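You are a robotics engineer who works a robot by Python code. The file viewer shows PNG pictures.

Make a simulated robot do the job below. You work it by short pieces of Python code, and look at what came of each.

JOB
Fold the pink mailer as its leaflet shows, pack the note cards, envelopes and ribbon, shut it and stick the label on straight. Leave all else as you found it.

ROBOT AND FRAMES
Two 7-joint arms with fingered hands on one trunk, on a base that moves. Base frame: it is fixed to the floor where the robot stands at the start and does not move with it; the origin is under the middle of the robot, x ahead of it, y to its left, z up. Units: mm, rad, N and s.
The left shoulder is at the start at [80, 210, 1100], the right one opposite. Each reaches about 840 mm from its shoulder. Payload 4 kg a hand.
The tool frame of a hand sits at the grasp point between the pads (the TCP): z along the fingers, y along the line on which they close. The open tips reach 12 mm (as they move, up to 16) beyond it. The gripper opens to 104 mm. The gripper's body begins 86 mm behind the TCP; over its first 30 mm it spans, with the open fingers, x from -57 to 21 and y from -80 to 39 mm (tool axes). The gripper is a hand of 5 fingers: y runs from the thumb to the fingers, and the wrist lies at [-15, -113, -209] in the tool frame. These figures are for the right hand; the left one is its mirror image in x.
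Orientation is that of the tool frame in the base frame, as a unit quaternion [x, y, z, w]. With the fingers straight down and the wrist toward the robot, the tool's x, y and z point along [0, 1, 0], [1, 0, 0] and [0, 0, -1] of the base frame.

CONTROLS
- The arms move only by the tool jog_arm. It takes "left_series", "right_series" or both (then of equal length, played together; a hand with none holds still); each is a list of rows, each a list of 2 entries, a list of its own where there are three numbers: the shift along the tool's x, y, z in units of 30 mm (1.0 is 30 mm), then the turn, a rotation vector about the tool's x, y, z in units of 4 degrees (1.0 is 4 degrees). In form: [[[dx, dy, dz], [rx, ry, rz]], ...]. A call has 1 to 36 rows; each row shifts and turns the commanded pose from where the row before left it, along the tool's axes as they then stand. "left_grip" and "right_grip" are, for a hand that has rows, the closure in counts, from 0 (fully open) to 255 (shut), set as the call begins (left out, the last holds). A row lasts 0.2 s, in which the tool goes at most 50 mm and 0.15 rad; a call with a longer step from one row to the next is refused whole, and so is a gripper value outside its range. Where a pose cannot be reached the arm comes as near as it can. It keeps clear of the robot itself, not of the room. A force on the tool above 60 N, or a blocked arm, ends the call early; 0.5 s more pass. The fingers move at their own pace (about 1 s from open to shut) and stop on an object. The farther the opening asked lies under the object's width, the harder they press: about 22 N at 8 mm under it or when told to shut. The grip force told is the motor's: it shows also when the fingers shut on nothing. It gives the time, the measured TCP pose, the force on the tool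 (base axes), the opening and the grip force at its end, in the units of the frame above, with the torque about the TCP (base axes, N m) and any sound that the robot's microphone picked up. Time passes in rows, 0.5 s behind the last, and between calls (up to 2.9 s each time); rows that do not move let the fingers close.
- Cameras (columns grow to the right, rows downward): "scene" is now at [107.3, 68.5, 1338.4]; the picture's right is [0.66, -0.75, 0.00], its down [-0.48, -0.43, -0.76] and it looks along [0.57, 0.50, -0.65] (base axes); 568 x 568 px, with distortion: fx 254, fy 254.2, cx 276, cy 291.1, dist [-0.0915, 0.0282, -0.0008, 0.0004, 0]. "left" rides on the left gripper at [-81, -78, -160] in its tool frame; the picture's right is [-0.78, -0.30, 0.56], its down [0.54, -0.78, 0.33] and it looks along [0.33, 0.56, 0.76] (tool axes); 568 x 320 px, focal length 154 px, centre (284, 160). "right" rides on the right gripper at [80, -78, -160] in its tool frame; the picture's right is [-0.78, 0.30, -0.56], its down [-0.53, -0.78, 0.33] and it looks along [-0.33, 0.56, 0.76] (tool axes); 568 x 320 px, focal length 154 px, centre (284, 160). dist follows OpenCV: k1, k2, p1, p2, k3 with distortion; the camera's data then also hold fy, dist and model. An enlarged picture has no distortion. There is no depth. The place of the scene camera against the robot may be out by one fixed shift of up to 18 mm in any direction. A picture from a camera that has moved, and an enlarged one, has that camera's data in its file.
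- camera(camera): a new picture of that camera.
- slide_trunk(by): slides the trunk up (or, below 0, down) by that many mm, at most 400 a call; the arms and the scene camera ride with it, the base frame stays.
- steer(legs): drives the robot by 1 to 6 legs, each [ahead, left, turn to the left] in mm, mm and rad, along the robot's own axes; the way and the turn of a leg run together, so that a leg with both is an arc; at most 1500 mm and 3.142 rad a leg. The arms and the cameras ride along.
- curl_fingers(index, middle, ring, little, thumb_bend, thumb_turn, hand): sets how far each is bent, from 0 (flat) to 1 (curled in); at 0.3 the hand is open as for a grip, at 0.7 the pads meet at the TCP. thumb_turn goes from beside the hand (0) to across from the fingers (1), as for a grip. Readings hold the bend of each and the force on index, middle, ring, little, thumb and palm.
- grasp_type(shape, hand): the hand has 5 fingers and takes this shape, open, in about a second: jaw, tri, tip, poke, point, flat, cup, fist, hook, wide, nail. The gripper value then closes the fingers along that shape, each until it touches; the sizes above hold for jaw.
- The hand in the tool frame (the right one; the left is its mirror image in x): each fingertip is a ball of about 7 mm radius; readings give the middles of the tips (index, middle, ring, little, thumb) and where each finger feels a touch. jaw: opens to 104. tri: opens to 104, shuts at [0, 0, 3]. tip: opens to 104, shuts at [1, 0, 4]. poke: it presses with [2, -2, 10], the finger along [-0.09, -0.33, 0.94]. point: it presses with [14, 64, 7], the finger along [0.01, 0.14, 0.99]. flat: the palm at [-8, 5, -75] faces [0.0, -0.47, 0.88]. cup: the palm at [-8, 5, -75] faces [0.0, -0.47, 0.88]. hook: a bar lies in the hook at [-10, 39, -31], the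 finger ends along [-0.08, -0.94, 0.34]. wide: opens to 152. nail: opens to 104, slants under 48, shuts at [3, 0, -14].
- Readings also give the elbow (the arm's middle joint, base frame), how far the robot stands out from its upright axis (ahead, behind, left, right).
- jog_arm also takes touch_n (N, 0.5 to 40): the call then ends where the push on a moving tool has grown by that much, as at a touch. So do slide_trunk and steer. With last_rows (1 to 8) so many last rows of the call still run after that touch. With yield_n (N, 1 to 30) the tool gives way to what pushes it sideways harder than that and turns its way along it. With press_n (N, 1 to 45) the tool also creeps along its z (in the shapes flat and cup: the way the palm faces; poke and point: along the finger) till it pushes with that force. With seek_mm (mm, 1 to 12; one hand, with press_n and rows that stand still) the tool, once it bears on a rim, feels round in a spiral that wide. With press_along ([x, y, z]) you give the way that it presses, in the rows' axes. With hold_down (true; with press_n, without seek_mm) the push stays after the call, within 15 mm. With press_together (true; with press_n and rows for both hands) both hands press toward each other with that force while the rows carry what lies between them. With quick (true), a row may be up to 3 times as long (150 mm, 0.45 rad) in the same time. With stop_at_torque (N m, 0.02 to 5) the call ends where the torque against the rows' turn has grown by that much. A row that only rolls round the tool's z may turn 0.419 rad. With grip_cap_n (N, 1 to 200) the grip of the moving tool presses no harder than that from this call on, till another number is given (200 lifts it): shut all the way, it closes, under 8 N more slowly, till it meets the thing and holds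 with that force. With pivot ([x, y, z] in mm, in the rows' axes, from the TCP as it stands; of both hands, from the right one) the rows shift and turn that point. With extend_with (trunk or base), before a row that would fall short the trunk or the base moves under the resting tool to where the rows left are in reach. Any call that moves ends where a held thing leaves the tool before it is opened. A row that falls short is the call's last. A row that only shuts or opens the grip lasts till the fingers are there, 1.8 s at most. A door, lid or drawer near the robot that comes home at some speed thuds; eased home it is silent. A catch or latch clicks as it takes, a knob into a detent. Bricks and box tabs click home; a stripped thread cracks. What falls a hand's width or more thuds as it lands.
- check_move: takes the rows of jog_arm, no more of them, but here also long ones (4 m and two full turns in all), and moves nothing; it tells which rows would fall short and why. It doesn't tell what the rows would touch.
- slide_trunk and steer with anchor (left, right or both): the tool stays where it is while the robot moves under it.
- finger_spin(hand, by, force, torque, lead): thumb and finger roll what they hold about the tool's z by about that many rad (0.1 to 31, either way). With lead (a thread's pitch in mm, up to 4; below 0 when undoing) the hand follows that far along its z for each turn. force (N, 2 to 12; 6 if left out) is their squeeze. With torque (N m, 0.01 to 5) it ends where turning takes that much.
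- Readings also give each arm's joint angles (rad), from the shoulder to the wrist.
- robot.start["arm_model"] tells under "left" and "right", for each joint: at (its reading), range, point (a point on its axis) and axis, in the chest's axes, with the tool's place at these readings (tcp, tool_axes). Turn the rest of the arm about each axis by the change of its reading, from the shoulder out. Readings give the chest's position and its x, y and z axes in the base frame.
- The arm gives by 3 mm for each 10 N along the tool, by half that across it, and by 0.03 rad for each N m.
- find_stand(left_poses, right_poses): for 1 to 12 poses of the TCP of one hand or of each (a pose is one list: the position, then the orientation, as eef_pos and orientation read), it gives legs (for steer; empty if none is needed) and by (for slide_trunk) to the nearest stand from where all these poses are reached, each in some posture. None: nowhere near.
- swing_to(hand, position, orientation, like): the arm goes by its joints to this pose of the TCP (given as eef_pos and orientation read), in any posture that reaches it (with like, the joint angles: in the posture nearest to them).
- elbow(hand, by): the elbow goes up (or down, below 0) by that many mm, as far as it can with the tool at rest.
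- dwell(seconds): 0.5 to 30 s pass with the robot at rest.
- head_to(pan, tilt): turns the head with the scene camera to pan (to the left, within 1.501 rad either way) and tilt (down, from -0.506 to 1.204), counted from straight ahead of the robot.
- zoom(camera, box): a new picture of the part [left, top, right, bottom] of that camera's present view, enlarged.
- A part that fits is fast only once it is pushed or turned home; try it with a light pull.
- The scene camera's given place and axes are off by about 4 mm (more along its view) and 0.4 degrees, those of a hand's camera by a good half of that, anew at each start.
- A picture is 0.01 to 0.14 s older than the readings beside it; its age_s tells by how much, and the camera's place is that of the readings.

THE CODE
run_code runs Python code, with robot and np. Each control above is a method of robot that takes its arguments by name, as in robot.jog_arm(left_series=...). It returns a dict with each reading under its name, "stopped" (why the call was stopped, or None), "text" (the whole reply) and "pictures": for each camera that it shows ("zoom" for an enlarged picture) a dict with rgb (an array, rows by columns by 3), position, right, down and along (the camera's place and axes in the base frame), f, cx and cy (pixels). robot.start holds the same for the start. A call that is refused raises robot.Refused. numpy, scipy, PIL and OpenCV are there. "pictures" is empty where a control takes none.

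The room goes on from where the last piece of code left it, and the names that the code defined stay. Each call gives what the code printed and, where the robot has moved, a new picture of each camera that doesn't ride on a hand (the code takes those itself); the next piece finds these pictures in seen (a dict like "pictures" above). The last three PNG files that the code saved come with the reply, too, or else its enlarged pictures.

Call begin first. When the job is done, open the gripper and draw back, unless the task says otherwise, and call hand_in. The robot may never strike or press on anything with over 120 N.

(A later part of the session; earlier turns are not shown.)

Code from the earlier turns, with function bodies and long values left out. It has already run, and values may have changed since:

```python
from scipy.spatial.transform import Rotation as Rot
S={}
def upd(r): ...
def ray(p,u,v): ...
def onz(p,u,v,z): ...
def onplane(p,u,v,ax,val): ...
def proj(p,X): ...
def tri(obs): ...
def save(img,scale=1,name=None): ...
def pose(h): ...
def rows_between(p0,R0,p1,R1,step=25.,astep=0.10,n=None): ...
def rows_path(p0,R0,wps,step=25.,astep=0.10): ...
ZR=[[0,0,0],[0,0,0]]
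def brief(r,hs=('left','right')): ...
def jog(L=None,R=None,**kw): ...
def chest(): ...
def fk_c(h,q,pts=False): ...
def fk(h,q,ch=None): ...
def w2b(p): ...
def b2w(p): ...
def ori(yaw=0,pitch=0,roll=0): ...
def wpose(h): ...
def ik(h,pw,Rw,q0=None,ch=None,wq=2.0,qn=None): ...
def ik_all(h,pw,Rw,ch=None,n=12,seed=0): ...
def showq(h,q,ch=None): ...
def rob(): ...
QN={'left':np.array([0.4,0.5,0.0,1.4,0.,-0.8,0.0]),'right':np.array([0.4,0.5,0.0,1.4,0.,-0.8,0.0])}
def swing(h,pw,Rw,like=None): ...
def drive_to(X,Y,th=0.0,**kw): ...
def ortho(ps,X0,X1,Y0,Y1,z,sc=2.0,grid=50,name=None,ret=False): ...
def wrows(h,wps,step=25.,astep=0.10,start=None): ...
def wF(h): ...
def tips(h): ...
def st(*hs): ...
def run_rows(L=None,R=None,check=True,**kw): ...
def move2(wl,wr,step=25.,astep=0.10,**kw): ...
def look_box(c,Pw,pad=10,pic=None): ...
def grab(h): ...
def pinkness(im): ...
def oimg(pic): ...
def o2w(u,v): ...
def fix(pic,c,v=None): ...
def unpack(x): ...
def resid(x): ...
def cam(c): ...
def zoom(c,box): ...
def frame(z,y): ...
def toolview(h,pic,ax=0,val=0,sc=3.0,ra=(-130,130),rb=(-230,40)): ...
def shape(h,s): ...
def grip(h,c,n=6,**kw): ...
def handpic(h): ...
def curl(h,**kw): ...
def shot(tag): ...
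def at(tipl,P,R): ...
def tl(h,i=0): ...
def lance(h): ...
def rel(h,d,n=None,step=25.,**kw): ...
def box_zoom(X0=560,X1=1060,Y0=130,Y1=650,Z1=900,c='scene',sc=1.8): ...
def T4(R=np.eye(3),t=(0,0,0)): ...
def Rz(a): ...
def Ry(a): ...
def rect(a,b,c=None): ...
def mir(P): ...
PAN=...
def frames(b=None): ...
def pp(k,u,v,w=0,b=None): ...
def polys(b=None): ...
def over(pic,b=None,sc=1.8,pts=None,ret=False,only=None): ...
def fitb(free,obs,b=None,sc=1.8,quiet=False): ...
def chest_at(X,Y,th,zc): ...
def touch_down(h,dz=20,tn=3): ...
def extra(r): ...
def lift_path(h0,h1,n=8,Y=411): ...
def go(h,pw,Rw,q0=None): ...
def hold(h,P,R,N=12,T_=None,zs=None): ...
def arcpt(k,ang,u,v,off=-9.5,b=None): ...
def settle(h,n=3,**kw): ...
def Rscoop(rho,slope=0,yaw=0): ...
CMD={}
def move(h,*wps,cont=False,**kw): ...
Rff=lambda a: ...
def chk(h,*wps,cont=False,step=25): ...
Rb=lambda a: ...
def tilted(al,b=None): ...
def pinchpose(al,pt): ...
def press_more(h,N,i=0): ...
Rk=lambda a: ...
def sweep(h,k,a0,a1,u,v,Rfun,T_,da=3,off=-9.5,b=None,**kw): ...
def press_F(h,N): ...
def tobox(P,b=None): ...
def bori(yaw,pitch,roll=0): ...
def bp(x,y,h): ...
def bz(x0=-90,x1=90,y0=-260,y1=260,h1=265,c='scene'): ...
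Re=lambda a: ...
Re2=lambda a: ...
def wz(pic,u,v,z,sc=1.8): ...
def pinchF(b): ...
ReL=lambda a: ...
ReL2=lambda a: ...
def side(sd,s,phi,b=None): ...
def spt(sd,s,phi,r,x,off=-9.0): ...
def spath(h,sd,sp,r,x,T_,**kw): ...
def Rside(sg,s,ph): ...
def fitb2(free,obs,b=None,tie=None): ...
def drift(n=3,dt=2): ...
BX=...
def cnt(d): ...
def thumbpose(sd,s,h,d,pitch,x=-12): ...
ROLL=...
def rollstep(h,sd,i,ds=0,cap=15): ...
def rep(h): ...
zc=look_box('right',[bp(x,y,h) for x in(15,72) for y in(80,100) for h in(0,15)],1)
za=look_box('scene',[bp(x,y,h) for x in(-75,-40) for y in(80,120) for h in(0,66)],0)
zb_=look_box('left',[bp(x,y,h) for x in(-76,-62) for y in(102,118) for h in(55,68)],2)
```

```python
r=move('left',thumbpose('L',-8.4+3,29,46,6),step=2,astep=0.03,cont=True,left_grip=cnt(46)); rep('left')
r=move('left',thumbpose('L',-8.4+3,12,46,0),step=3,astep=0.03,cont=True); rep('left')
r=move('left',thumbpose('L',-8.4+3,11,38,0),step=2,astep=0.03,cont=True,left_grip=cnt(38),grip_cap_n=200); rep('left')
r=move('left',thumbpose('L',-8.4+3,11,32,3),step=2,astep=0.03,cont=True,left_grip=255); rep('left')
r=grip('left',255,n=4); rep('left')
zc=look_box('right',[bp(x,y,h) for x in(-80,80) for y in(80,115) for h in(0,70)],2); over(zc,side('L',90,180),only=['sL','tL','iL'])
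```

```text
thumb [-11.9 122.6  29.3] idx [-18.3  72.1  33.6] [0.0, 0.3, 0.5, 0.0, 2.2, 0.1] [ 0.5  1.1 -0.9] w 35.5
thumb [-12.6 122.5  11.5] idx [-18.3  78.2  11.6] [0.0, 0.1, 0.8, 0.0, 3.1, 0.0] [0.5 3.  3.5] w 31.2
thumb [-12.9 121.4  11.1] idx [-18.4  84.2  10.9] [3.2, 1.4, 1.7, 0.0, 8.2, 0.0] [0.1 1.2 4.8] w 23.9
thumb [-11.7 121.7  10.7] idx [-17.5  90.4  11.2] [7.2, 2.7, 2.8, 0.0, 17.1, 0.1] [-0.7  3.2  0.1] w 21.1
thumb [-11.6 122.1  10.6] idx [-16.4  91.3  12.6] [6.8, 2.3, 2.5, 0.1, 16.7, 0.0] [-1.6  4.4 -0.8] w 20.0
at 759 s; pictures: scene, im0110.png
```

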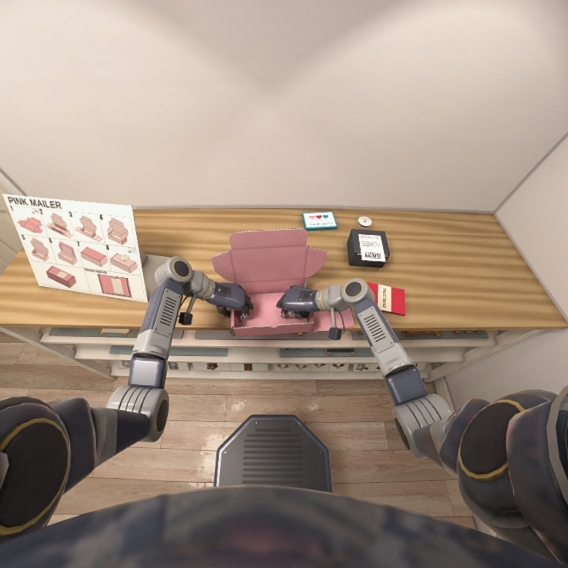

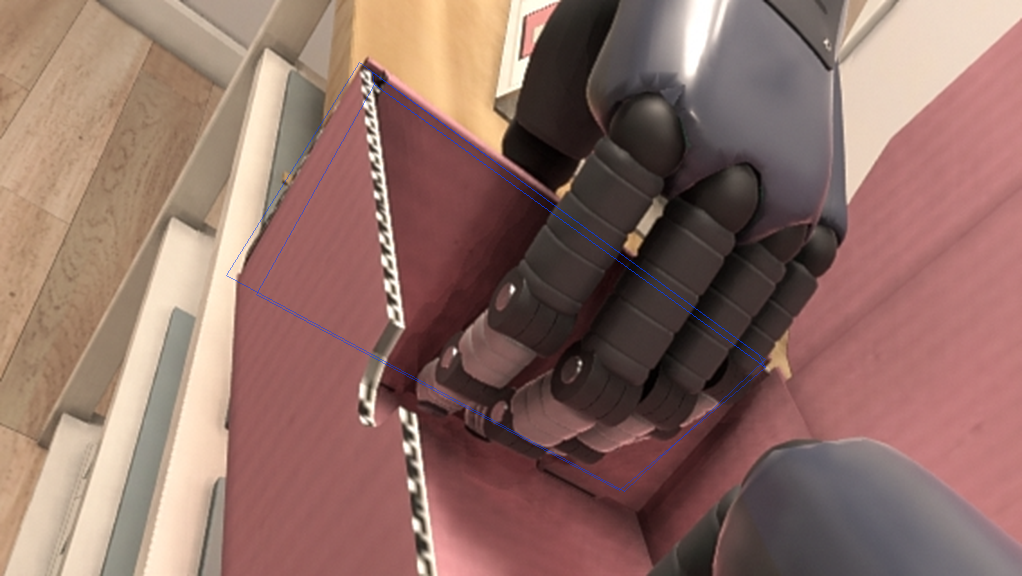

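```python
for ds,pt in((0,6),(-3,9),(-6,9)):
    r=move('left',(thumbpose('L',-8.4+3+ds,12,32,0)[0],bori(-90,pt)),step=1,astep=0.02,cont=True); rep('left')
    if 'click' in r['text'].lower(): break
zc=look_box('right',[bp(x,y,h) for x in(-80,80) for y in(80,115) for h in(0,70)],2); over(zc,side('L',90,180),only=['sL','tL','iL'])
```

```text
thumb [-11.8 119.9  11.3] idx [-16.7  91.6  13.1] [6.4, 2.0, 2.3, 0.0, 16.8, 0.0] [-0.6  6.2  0. ] w 19.9
thumb [-12.9 120.   11. ] idx [-18.2  96.7  13.5] [6.6, 2.5, 1.7, 0.1, 17.1, 0.0] [ 0.3  6.  -0.2] w 16.3
thumb [-12.3 120.7  11.5] idx [-17.7 102.8  13.5] [7.7, 3.1, 0.8, 1.1, 16.4, 0.0] [-0.1  3.4  0.2] w 12.7
at 763 s; pictures: scene, im0111.png
```

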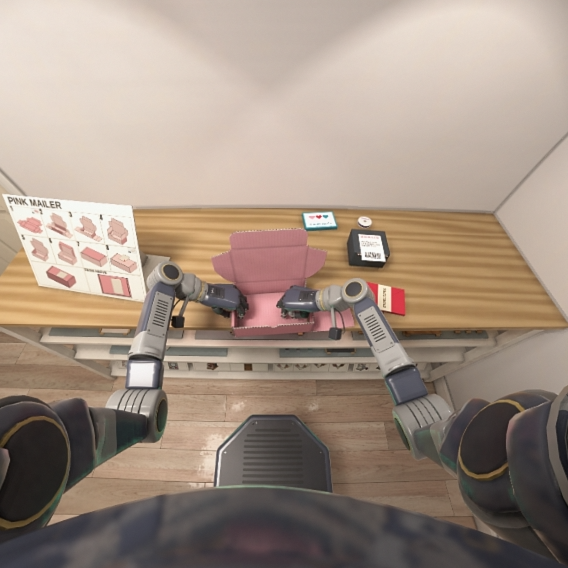

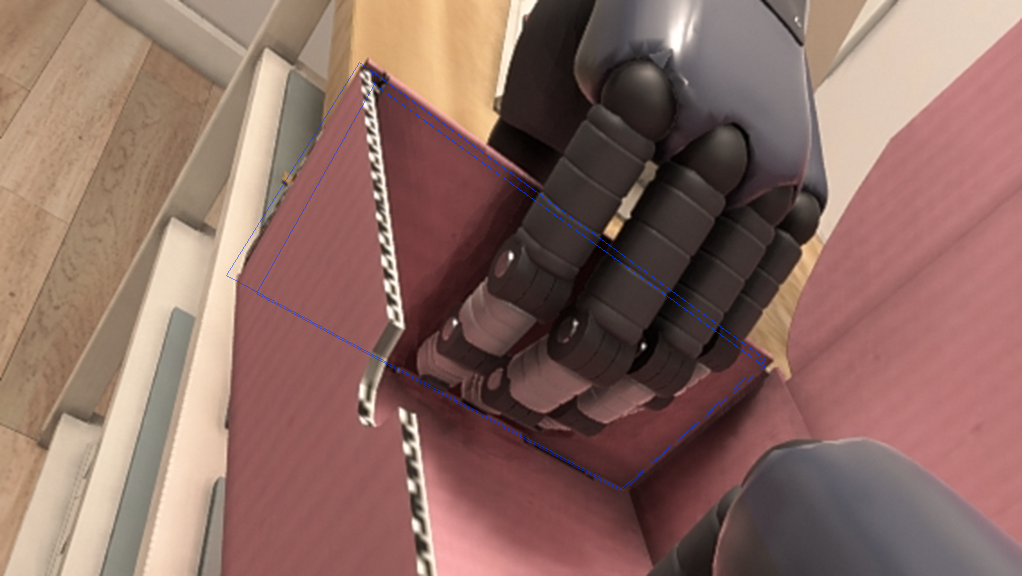

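```python
r=move('left',(thumbpose('L',-8.4+3-9,12,32,0)[0],bori(-90,6)),step=1,astep=0.02,cont=True); rep('left')
r=grip('left',255,n=4); rep('left'); print([k for k in r.keys() if not k.startswith(('left','right'))])
zc=look_box('right',[bp(x,y,h) for x in(15,72) for y in(90,115) for h in(0,15)],1); save(zc,1.6)
za=look_box('scene',[bp(x,y,h) for x in(-75,-20) for y in(80,120) for h in(0,66)],0); save(za,1.6)
```

```text
thumb [-12.6 120.4  12.2] idx [-17.  102.2  12.4] [9.6, 4.8, 1.2, 1.1, 15.2, 0.0] [ 0.8 -2.3 -0.4] w 9.6
thumb [-12.3 121.3  12. ] idx [-19.9 102.3  13.1] [10.6, 5.6, 1.3, 1.1, 16.0, 0.1] [ 1.9 -2.7  0.1] w 9.5
['stopped', 'text', 't', 'trunk travel left (down, up)', 'robot x, y, heading', 'stands out', 'chest position', 'chest axes', 'head pan, tilt', 'pictures']
at 765 s; pictures: scene, im0112.png, im0113.png
```

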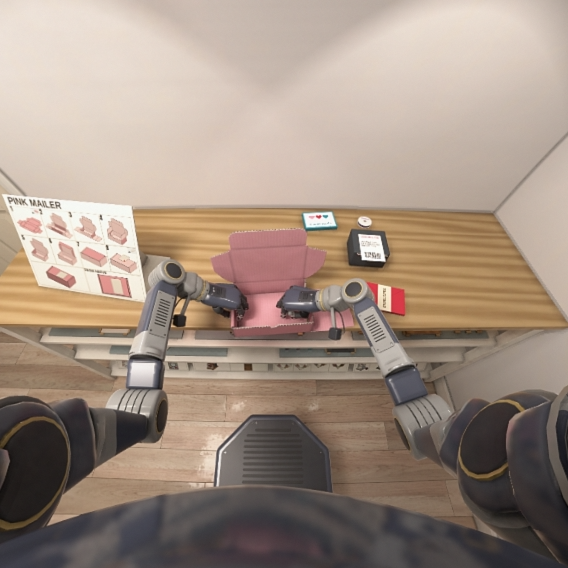

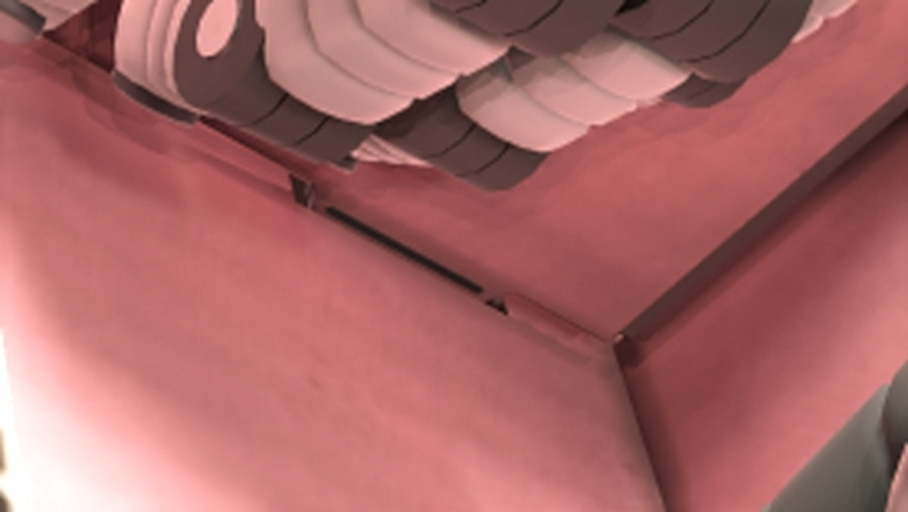

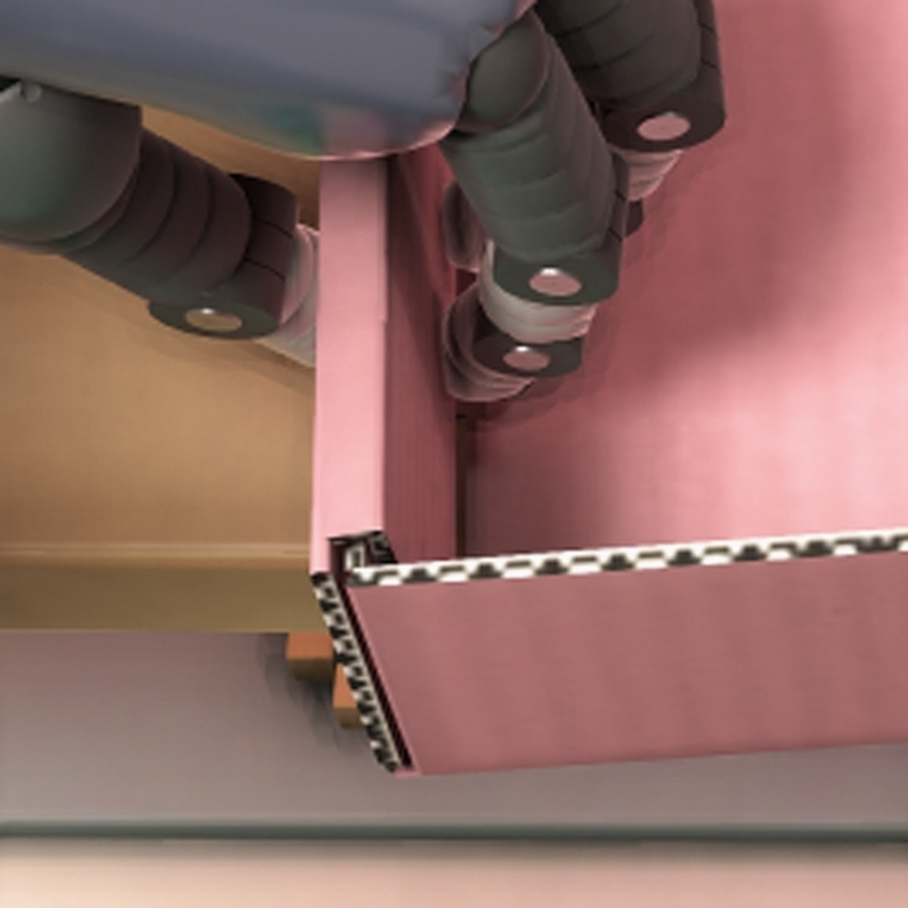

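```python
import inspect
print(ROLL)
print(BX)
st()
```

```text
[(119, 55, -8.4, 32), (106, 55, -8.4, 32), (94, 55, -8.4, 32), (83, 53, -8.4, 31), (79, 46, -8.4, 30), (75, 39, -8.4, 30), (68, 30, -8.4, 30), (61, 22, -8.4, 30), (54, 15, -8.4, 29), (47, 9, -8.4, 28), (40, 4, -8.4, 27), (33, 1, -8.4, 26), (27, 0, -8.4, 25)]
{'x': np.float64(647.7616376698451), 'y': np.float64(332.6819575898685), 'z': 822.5, 'yaw': np.float64(4.365670556214441), 'pitch': 0.0, 'roll': 0.0, 'front': np.float64(88.63605880705475), 'back': np.float64(88.85873215570996), 'lid': np.float64(-2.7822627128424275), 'tuck': 0.0, 'dL': 0.0, 'dR': 0.0, 'bL': 92, 'bR': np.float64(100.60058253268028), 'fR': np.float64(88.29988741028089), 'fL': 92, 'sL': np.float64(67.55258859025547), 'sR': 0.0, 'tL': np.float64(31.401417601754655), 'tR': 0.0, 'iL': np.float64(31.401417601754655), 'iR': 0.0}
 left: p=[626.8 444.6 836.9] z=[ 0.01 -0.11 -0.99] y=[ 0.07 -0.99  0.11] F=[ 1.9 -2.7  0.1] w=9.5 q=[ 0.31  0.34 -0.3   1.22  0.85 -1.52 -1.56] ff=[10.6, 5.6, 1.3, 1.1, 16.0, 0.1]
 right: p=[632.5 292.8 831.2] z=[ 0.08  0.31 -0.95] y=[0.23 0.92 0.32] F=[-0.  -2.  13.5] w=0.0 q=[ 0.68  0.34 -0.96  1.21  1.25 -1.11 -1.45] ff=[13.3, 0.0, 0.1, 0.0, 0.1, 0.1]
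at 765 s; pictures: none, as the robot has not moved
```

```python
BX['sL']=90;BX['tL']=90;BX['iL']=90
pl=cam('left'); pr=cam('right'); ps=cam('scene')
print(tobox(b2w(pl['position'])),tobox(b2w(pr['position'])),tobox(b2w(ps['position'])))
save(pr,1.8)
z=look_box('right',[bp(x,y,h) for x in(-75,75) for y in(90,125) for h in(0,68)],3); save(z,1.5)
z2=bz(-90,90,-260,140,100); save(z2,1.5)
print(tobox(tips('left')[0]),[tobox(t).round(1) for t in tips('left')])
```

```text
[-91.89 208.35 162.64] [-134.38 -129.62  136.14] [-366.73   15.59  693.67]
[-19.89 102.27  13.07] [array([-19.9, 102.3,  13.1]), array([ -0.4, 101.7,  13.5]), array([ 15.7, 101.6,  16.3]), array([ 29.5, 102.6,  28.4]), array([-12.3, 121.3,  12. ])]
at 765 s; pictures: im0114.png, im0115.png, im0116.png
```

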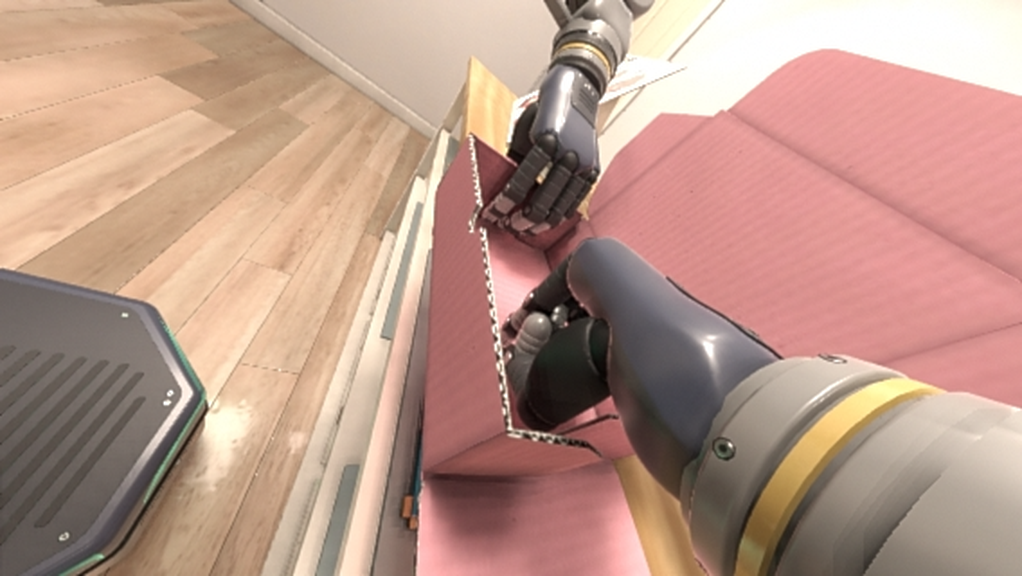

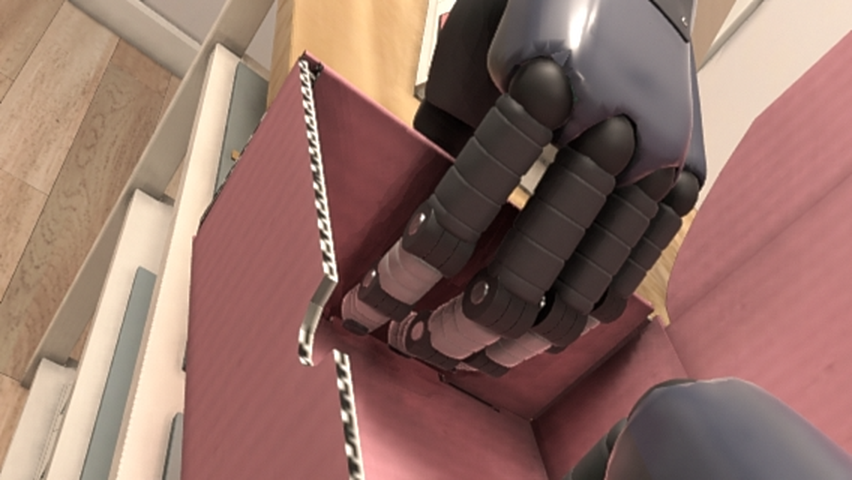

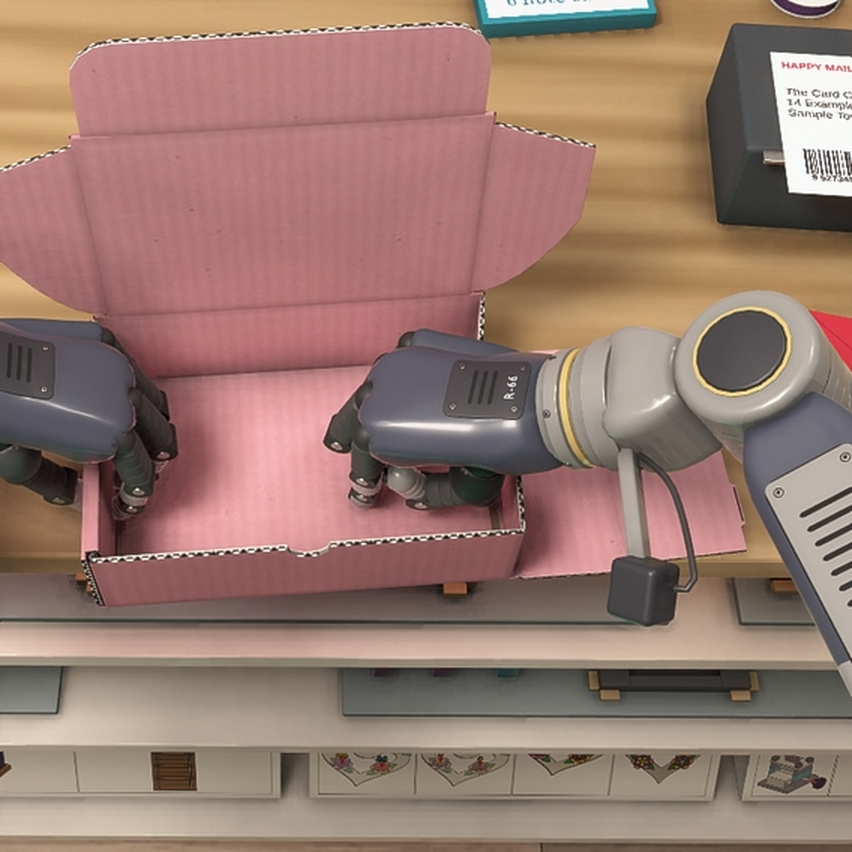

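```python
z=look_box('right',[bp(x,y,h) for x in(15,75) for y in(100,112) for h in(0,15)],3); 
def bright(p,g=0.6):
    return (255*(p['rgb']/255.)**g).astype(np.uint8)
save(bright(z),1.5)
z2=look_box('scene',[bp(x,y,h) for x in(-75,-10) for y in(90,125) for h in(0,68)],2); save(bright(z2),1.5)
z3=look_box('left',[bp(x,y,h) for x in(-75,75) for y in(100,125) for h in(0,68)],2); save(bright(z3),1.5)
```

```text
at 765 s; pictures: im0117.png, im0118.png, im0119.png
```

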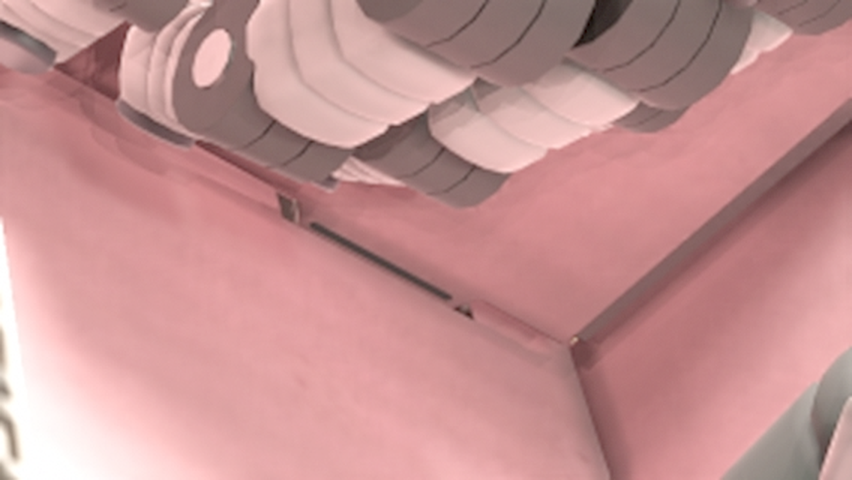

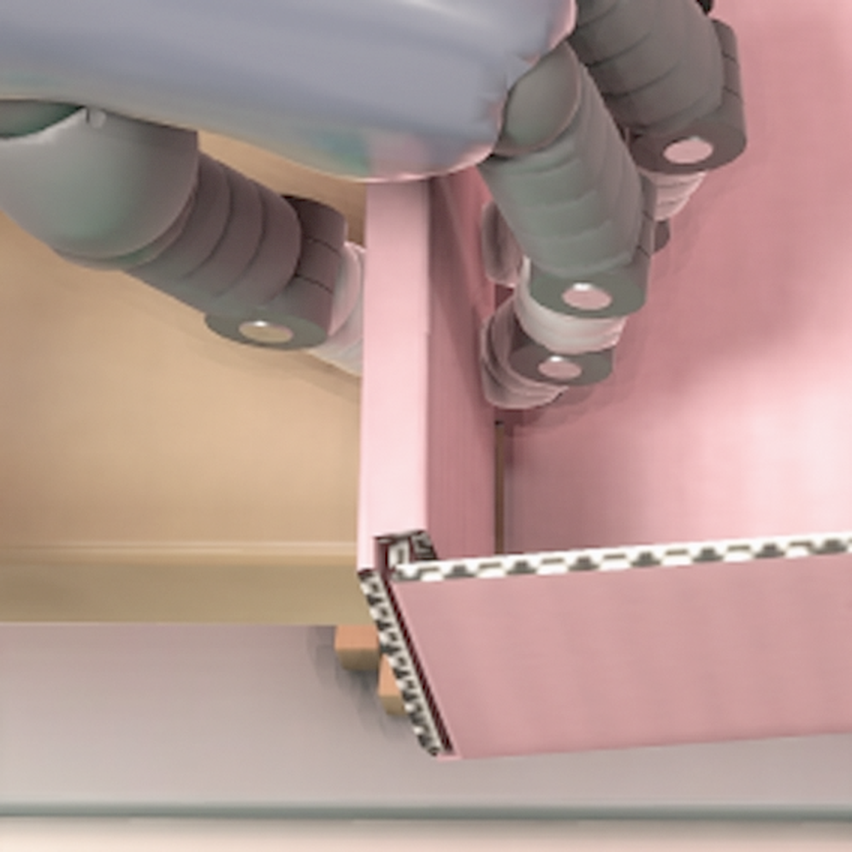

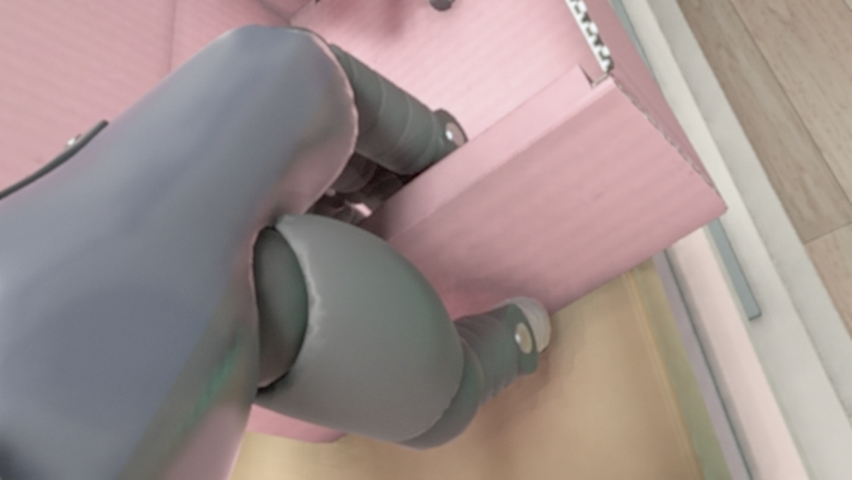

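```python
p,R=CMD['left']
r=move('left',(p+[0,0,-3.5],R),step=1,cont=True); rep('left')
r=run_rows(L=[ZR]*3,check=False); rep('left')
z=look_box('right',[bp(x,y,h) for x in(15,75) for y in(100,112) for h in(0,15)],3); save(bright(z),1.5)
z2=look_box('scene',[bp(x,y,h) for x in(-75,-10) for y in(90,125) for h in(0,68)],2); save(bright(z2),1.5)
print(r['text'][-600:])
```

```text
thumb [-12.3 121.4  11.6] idx [-17.7 102.7  12. ] [10.4, 6.4, 1.5, 1.8, 18.3, 0.0] [-2.6 -2.   7. ] w 8.6
thumb [-12.2 121.4  11.6] idx [-17.5 102.8  12. ] [10.4, 6.7, 1.6, 1.3, 18.2, 0.0] [-2.5 -2.3  5.8] w 8.9
.2, 3.0, 3.5], [-9.0, -4.5, -47.1], [-24.5, -7.3, -54.9], [-36.8, -8.1, -61.9], [5.7, -2.9, -41.1]]
right_touch: [[4.2, 6.8, 11.2], -, -, -, -]
right_joint angles: [0.681, 0.339, -0.962, 1.204, 1.257, -1.105, -1.443]
right_elbow: [287.2, 131.9, 1021.2]
left joints allow a turn about the tool's z of: [1.92, -4.363]
trunk travel left (down, up): [-685.0, 155.0]
robot x, y, heading: [79.2, 365.0, 0.264]
stands out: [518.0, 270.0, 299.0, 342.0]
chest position: [79.9, 365.3, 1309.9]
chest axes: [[0.9639, 0.2662, -0.0004], [-0.2662, 0.9639, 0.0004], [0.0005, -0.0003, 1.0]]
head pan, tilt: [0.0, 1.0]
at 767 s; pictures: scene, im0120.png, im0121.png
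```

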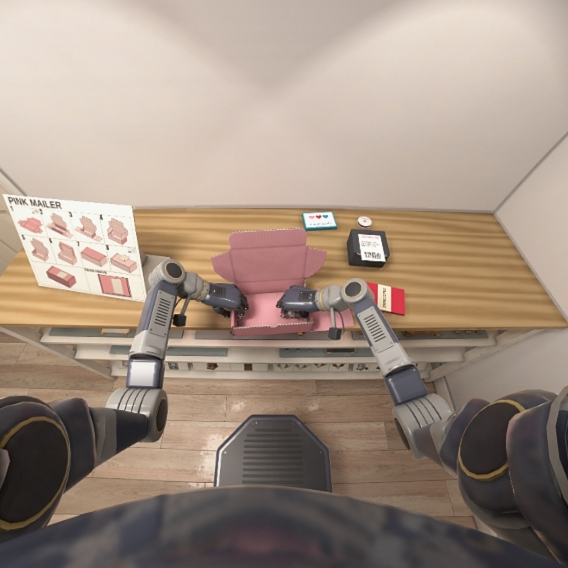

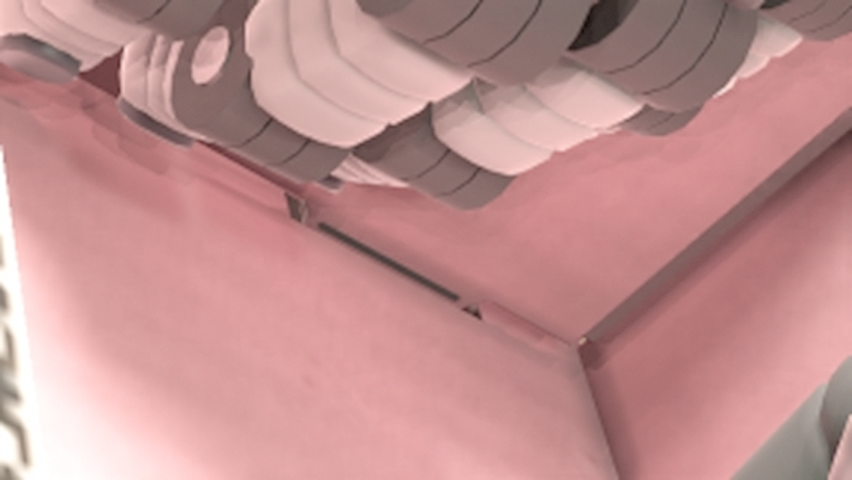

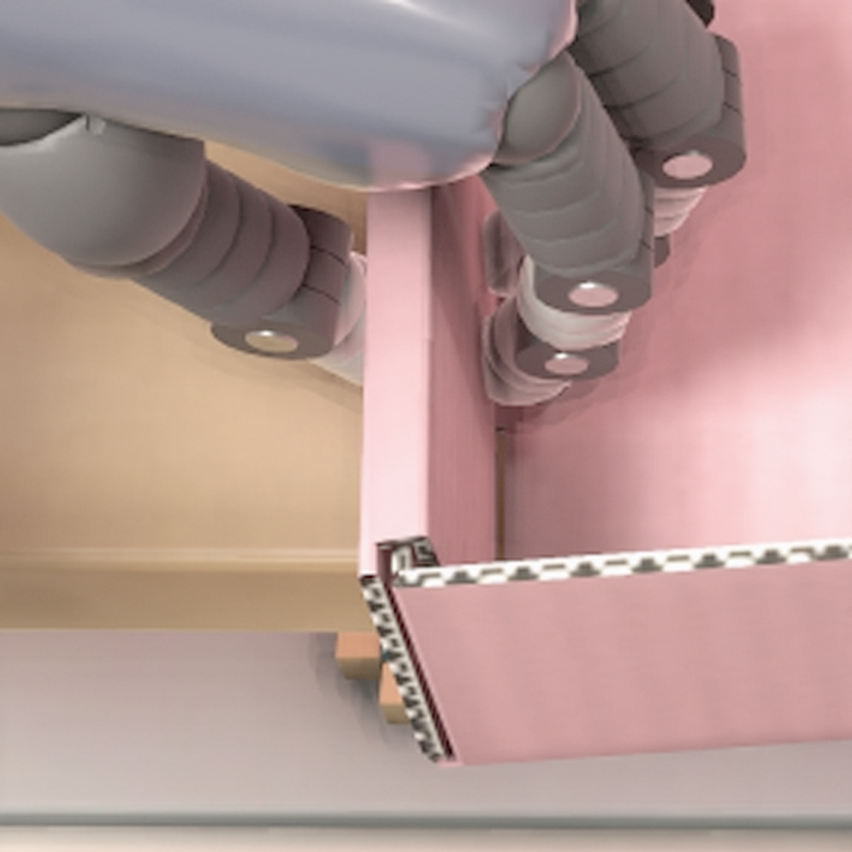

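```python
p,R=CMD['left']
r=move('left',(p+[0,0,3.0],R),step=1,cont=True); rep('left')
r=grip('left',cnt(34)); rep('left')
z=look_box('right',[bp(x,y,h) for x in(15,75) for y in(100,112) for h in(0,15)],3); save(bright(z),1.5)
z2=look_box('scene',[bp(x,y,h) for x in(-75,-10) for y in(90,125) for h in(0,68)],2); save(bright(z2),1.5)
```

```text
thumb [-12.1 121.4  12. ] idx [-17.5 102.8  12.4] [10.2, 7.1, 1.8, 1.1, 17.2, 0.1] [-0.8 -2.9  0.5] w 9.2
  >> heard: click, click
thumb [-13.  129.1  10.7] idx [-17.9  98.5  13.5] [0.1, 0.2, 0.1, 0.0, 0.0, 0.0] [ 0.4 -0.3 -0.5] w 19.6
at 770 s; pictures: scene, im0122.png, im0123.png
```

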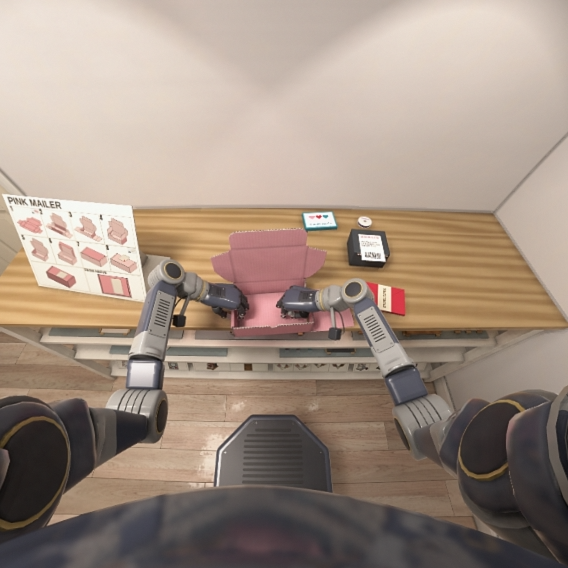

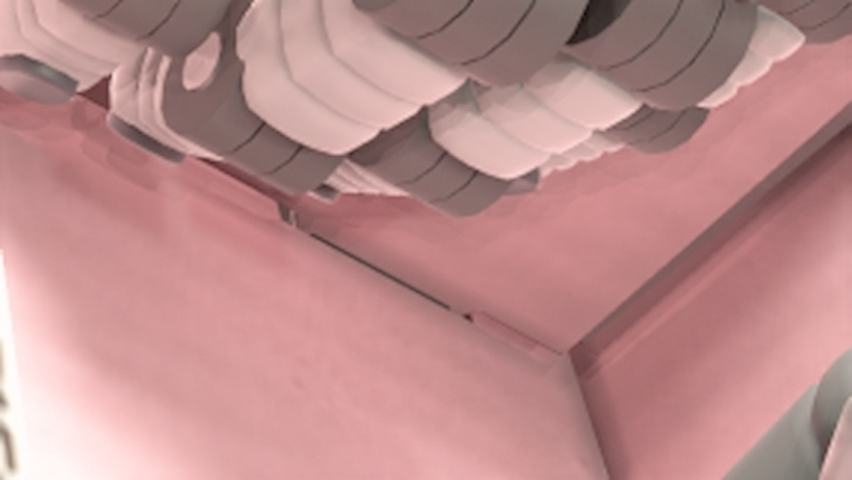

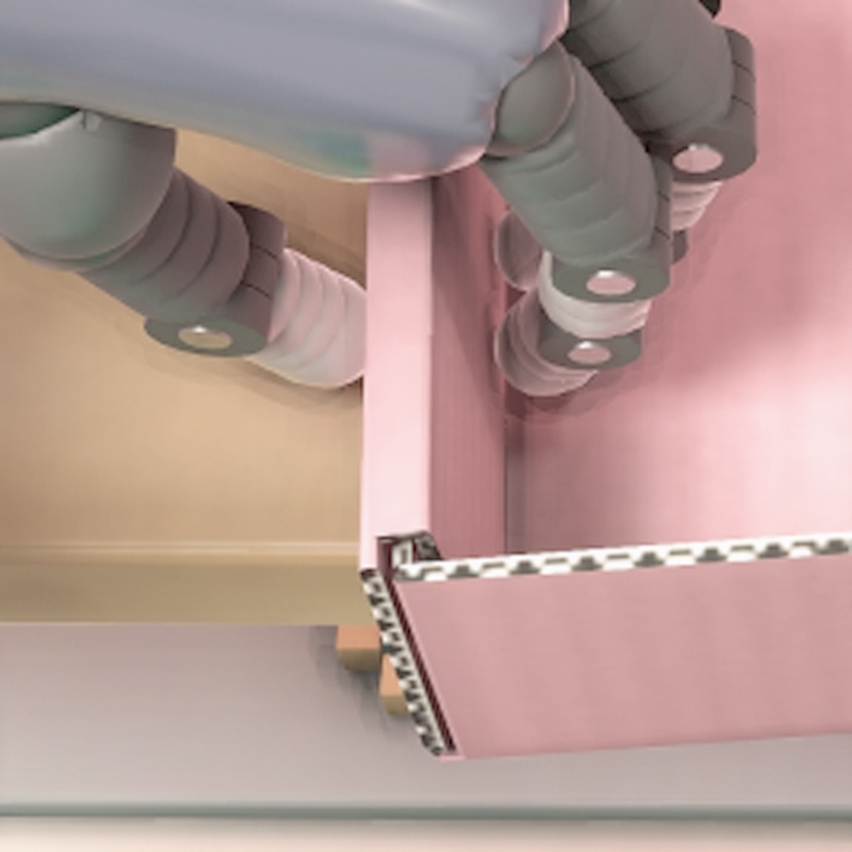

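```python
r=rel('right',[0,0,12],n=4); r=rel('right',[0,0,85],step=20)
p,R=wpose('left'); print(tobox(p))
Rl=bori(-90,0)
r=move('left',(bp(-5,111,24),Rl),step=5,left_grip=cnt(44)); rep('left')
r=grip('left',255,n=7,grip_cap_n=14); rep('left'); print([tobox(t).round(1) for t in tips('left')])
z0=bz(-90,90,-260,140,200); over(z0,sc=1.8)
```

```text
[-12.5  113.42  14.3 ]
thumb [ -3.3 133.2  22.7] idx [-12.1  89.6  20.7] [0.0, 0.1, 0.0, 0.0, 0.0, 0.1] [ 0.3  0.3 -0.4] w 28.5
thumb [ -4.7 124.9  23.1] idx [-11.  104.5  19.9] [9.1, 1.9, 2.3, 0.9, 14.1, 0.0] [ 0.4 -0.2 -0.4] w 0.6
[array([-11. , 104.5,  19.9]), array([  6.9, 106.1,  21.3]), array([ 24.3, 107.8,  24.8]), array([ 38. , 109.7,  37.4]), array([ -4.7, 124.9,  23.1])]
at 777 s; pictures: scene, im0124.png
```

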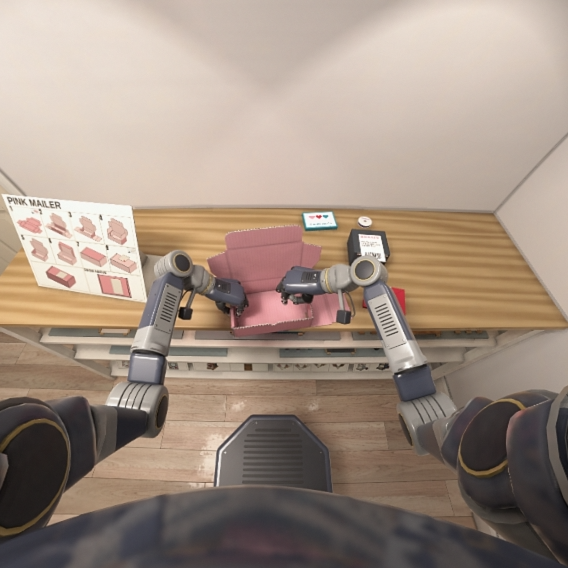

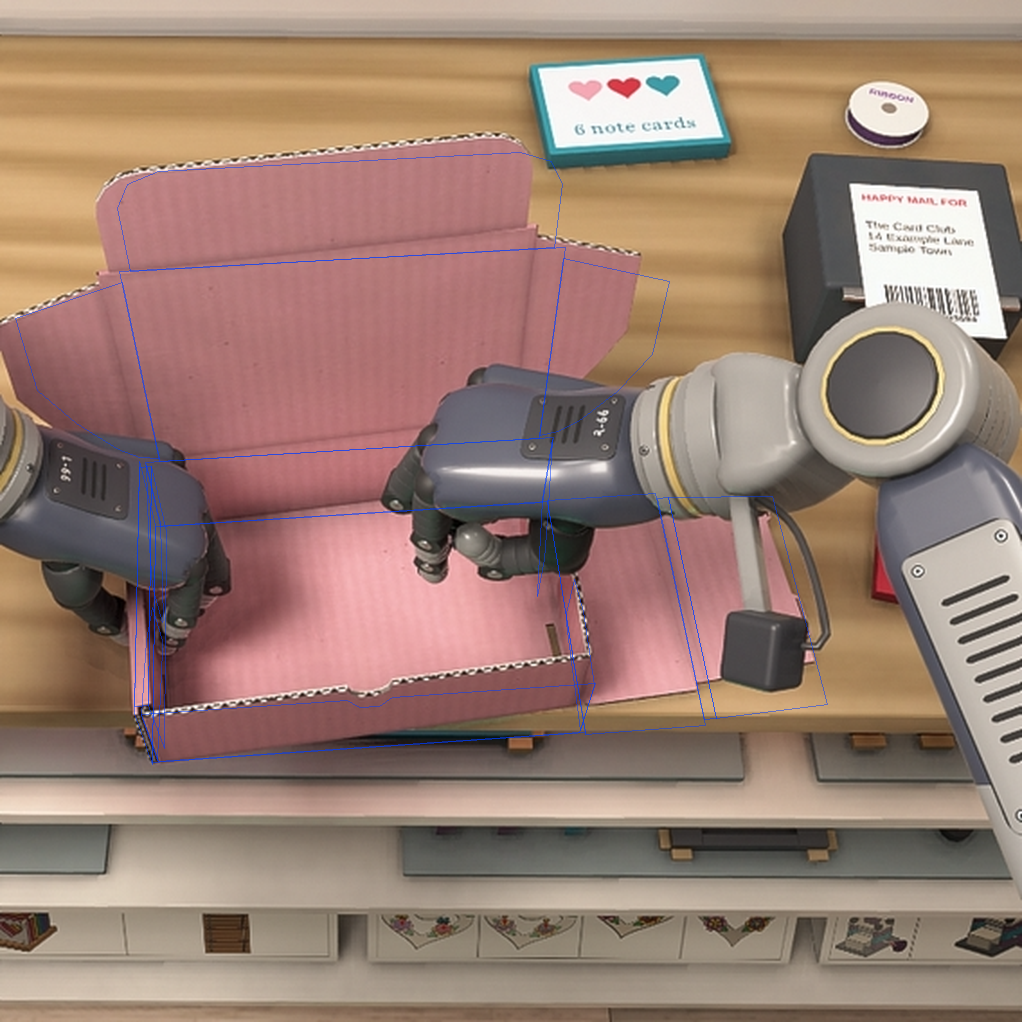

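```python
p,R=wpose('left')
R2=Rot.from_euler('z',-9.5,degrees=True)*R
r=move('left',(p+[0,0,0.5],R2),astep=0.02); rep('left')
r=run_rows(L=[ZR]*2,check=False)
b=dict(BX); b['yaw']=0; b['x']=640; b['y']=333
z0=bz(-90,90,-260,140,200); over(z0,b,sc=1.8)
```

```text
thumb [ -3.  123.3  21.3] idx [-13.6 104.9  20. ] [12.4, 1.3, 2.3, 0.0, 15.4, 0.0] [0.8 0.9 2.3] w 0.3
at 780 s; pictures: scene, im0125.png
```

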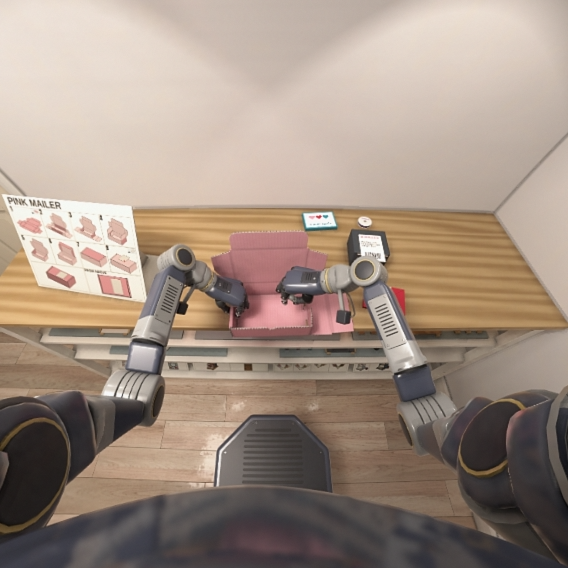

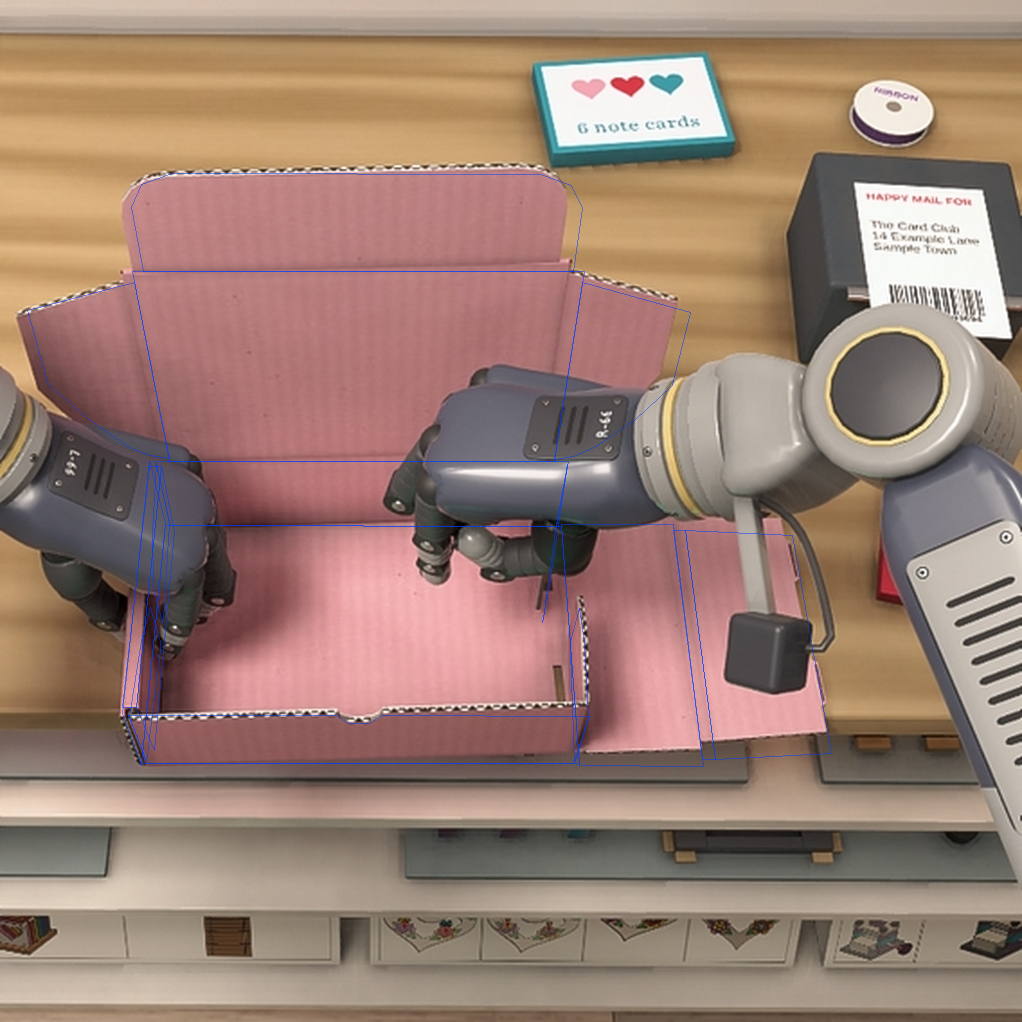

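```python
p,R=wpose('left')
R2=Rot.from_euler('z',-2.5,degrees=True)*R
r=move('left',(p+[-2,0,0],R2),astep=0.02); rep('left')
r=grip('left',cnt(50),n=6); rep('left')
r=rel('left',[0,0,90],step=15)
z0=bz(-90,90,-260,140,200); over(z0,b,sc=1.8)
```

```text
thumb [ -5.4 123.7  21.8] idx [-16.5 106.   20.1] [11.6, 0.8, 2.6, 0.0, 15.6, 0.1] [1.1 0.4 2.6] w 0.1
thumb [ -1.2 137.3  20. ] idx [-17.8  89.4  20.4] [0.1, 0.0, 0.0, 0.0, 0.0, 0.1] [ 0.3 -0.1  0.1] w 32.5
at 785 s; pictures: scene, im0126.png
```

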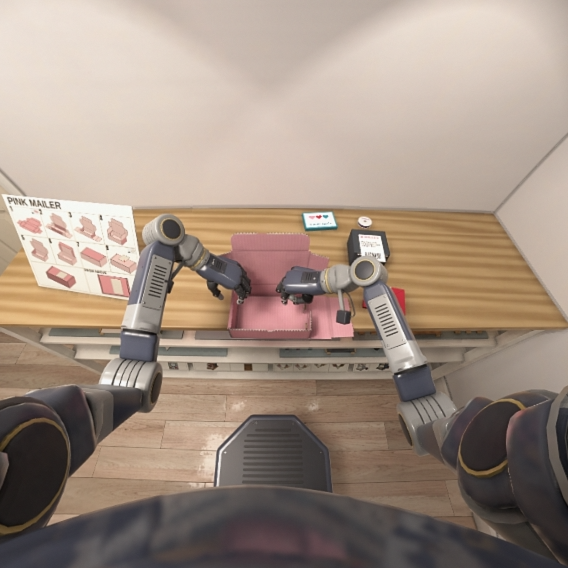

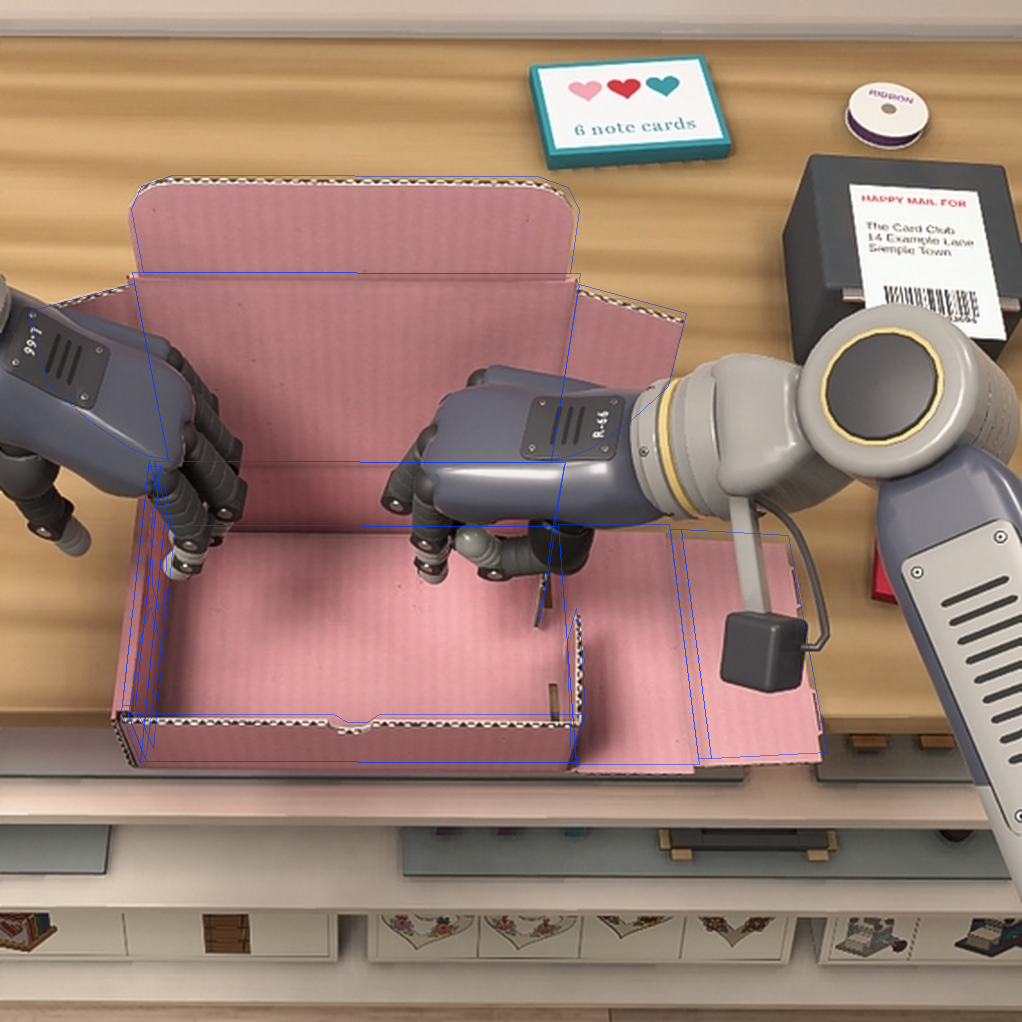

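```python
print(PAN)
for k,u,v in [('front',63,110.5),('back',63,110.5),('lid',140,103),('sR',64,72),('iR',61,66),('bR',66,0),('fR',66,0),('tuck',57,98),('dR',53,0),('dL',53,0)]:
    print(k,u,v,tobox(pp(k,u,v,0)).round(1))
print(QN)
```

```text
{'base': (None, None, None, [(-72.3, -113.5), (72.3, -113.5), (72.3, 113.5), (-72.3, 113.5)]), 'front': ('base', (-72.3, 0), 180, [(0, -110.5), (63, -110.5), (63, -11), (53, -5), (53, 5), (63, 11), (63, 110.5), (0, 110.5)]), 'back': ('base', (72.3, 0), 0, [(0, -110.5), (63.5, -110.5), (63.5, 110.5), (0, 110.5)]), 'lid': ('back', (63.5, 0), 0, [(0, -103), (140, -103), (140, 103), (0, 103)]), 'tuck': ('lid', (140, 0), 0, [(0, -98), (38, -98), (51, -92), (57, -78), (57, 78), (51, 92), (38, 98), (0, 98)]), 'dL': ('lid', (0, 103), 90, [(0, -2), (10, -4.5), (20, -12), (38, -35), (53, -62), (53, -114), (0, -133)]), 'dR': ('lid', (0, -103), -90, [(0, 2), (10, 4.5), (20, 12), (38, 35), (53, 62), (53, 114), (0, 133)]), 'bL': ('back', (0, 110.5), 90, [(0, -2.5), (63, -2.5), (67, -6), (67, -45), (42, -58), (0, -61)]), 'bR': ('back', (0, -110.5), -90, [(0, 2.5), (63, 2.5), (67, 6), (67, 45), (42, 58), (0, 61)]), 'fR': ('front', (0, 110.5), 90, [(0, -2.5), (63, -2.5), (67, -6), (67, -45), (42, -58), (0, -61)]), 'fL': ('front', (0, -110.5), -90, [(0, 2.5), (63, 2.5), (67, 6), (67, 45), (42, 58), (0, 61)]), 'sL': ('base', (0, 113.5), 90, [(0, -73.5), (64, -73.5), (64, 73.5), (0, 73.5)]), 'sR': ('base', (0, -113.5), -90, [(0, -73.5), (64, -73.5), (64, 73.5), (0, 73.5)]), 'tL': ('sL', (64, 0), 0, [(0, -70), (6.5, -70), (6.5, 70), (0, 70)]), 'tR': ('sR', (64, 0), 0, [(0, -70), (6.5, -70), (6.5, 70), (0, 70)]), 'iL': ('tL', (6.5, 0), 0, [(0, -70), (61, -66.5), (61, 66.5), (0, 70)]), 'iR': ('tR', (6.5, 0), 0, [(0, -70), (61, -66.5), (61, 66.5), (0,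 70)])}
front 63 110.5 [ -73.8 -110.5   63. ]
back 63 110.5 [ 73.6 110.5  63. ]
lid 140 103 [ 83.1 103.  203.2]
sR 64 72 [  72.  -177.5    0. ]
iR 61 66 [  66. -245.    0.]
bR 66 0 [  7.4 -98.4   1.3]
fR 66 0 [  -6.3 -112.5    1.6]
tuck 57 98 [ 87.  98. 260.]
dR 53 0 [  73.6 -156.    63.5]
dL 53 0 [ 73.6 156.   63.5]
{'left': array([ 0.4,  0.5,  0. ,  1.4,  0. , -0.8,  0. ]), 'right': array([ 0.4,  0.5,  0. ,  1.4,  0. , -0.8,  0. ])}
at 785 s; pictures: none, as the robot has not moved
```

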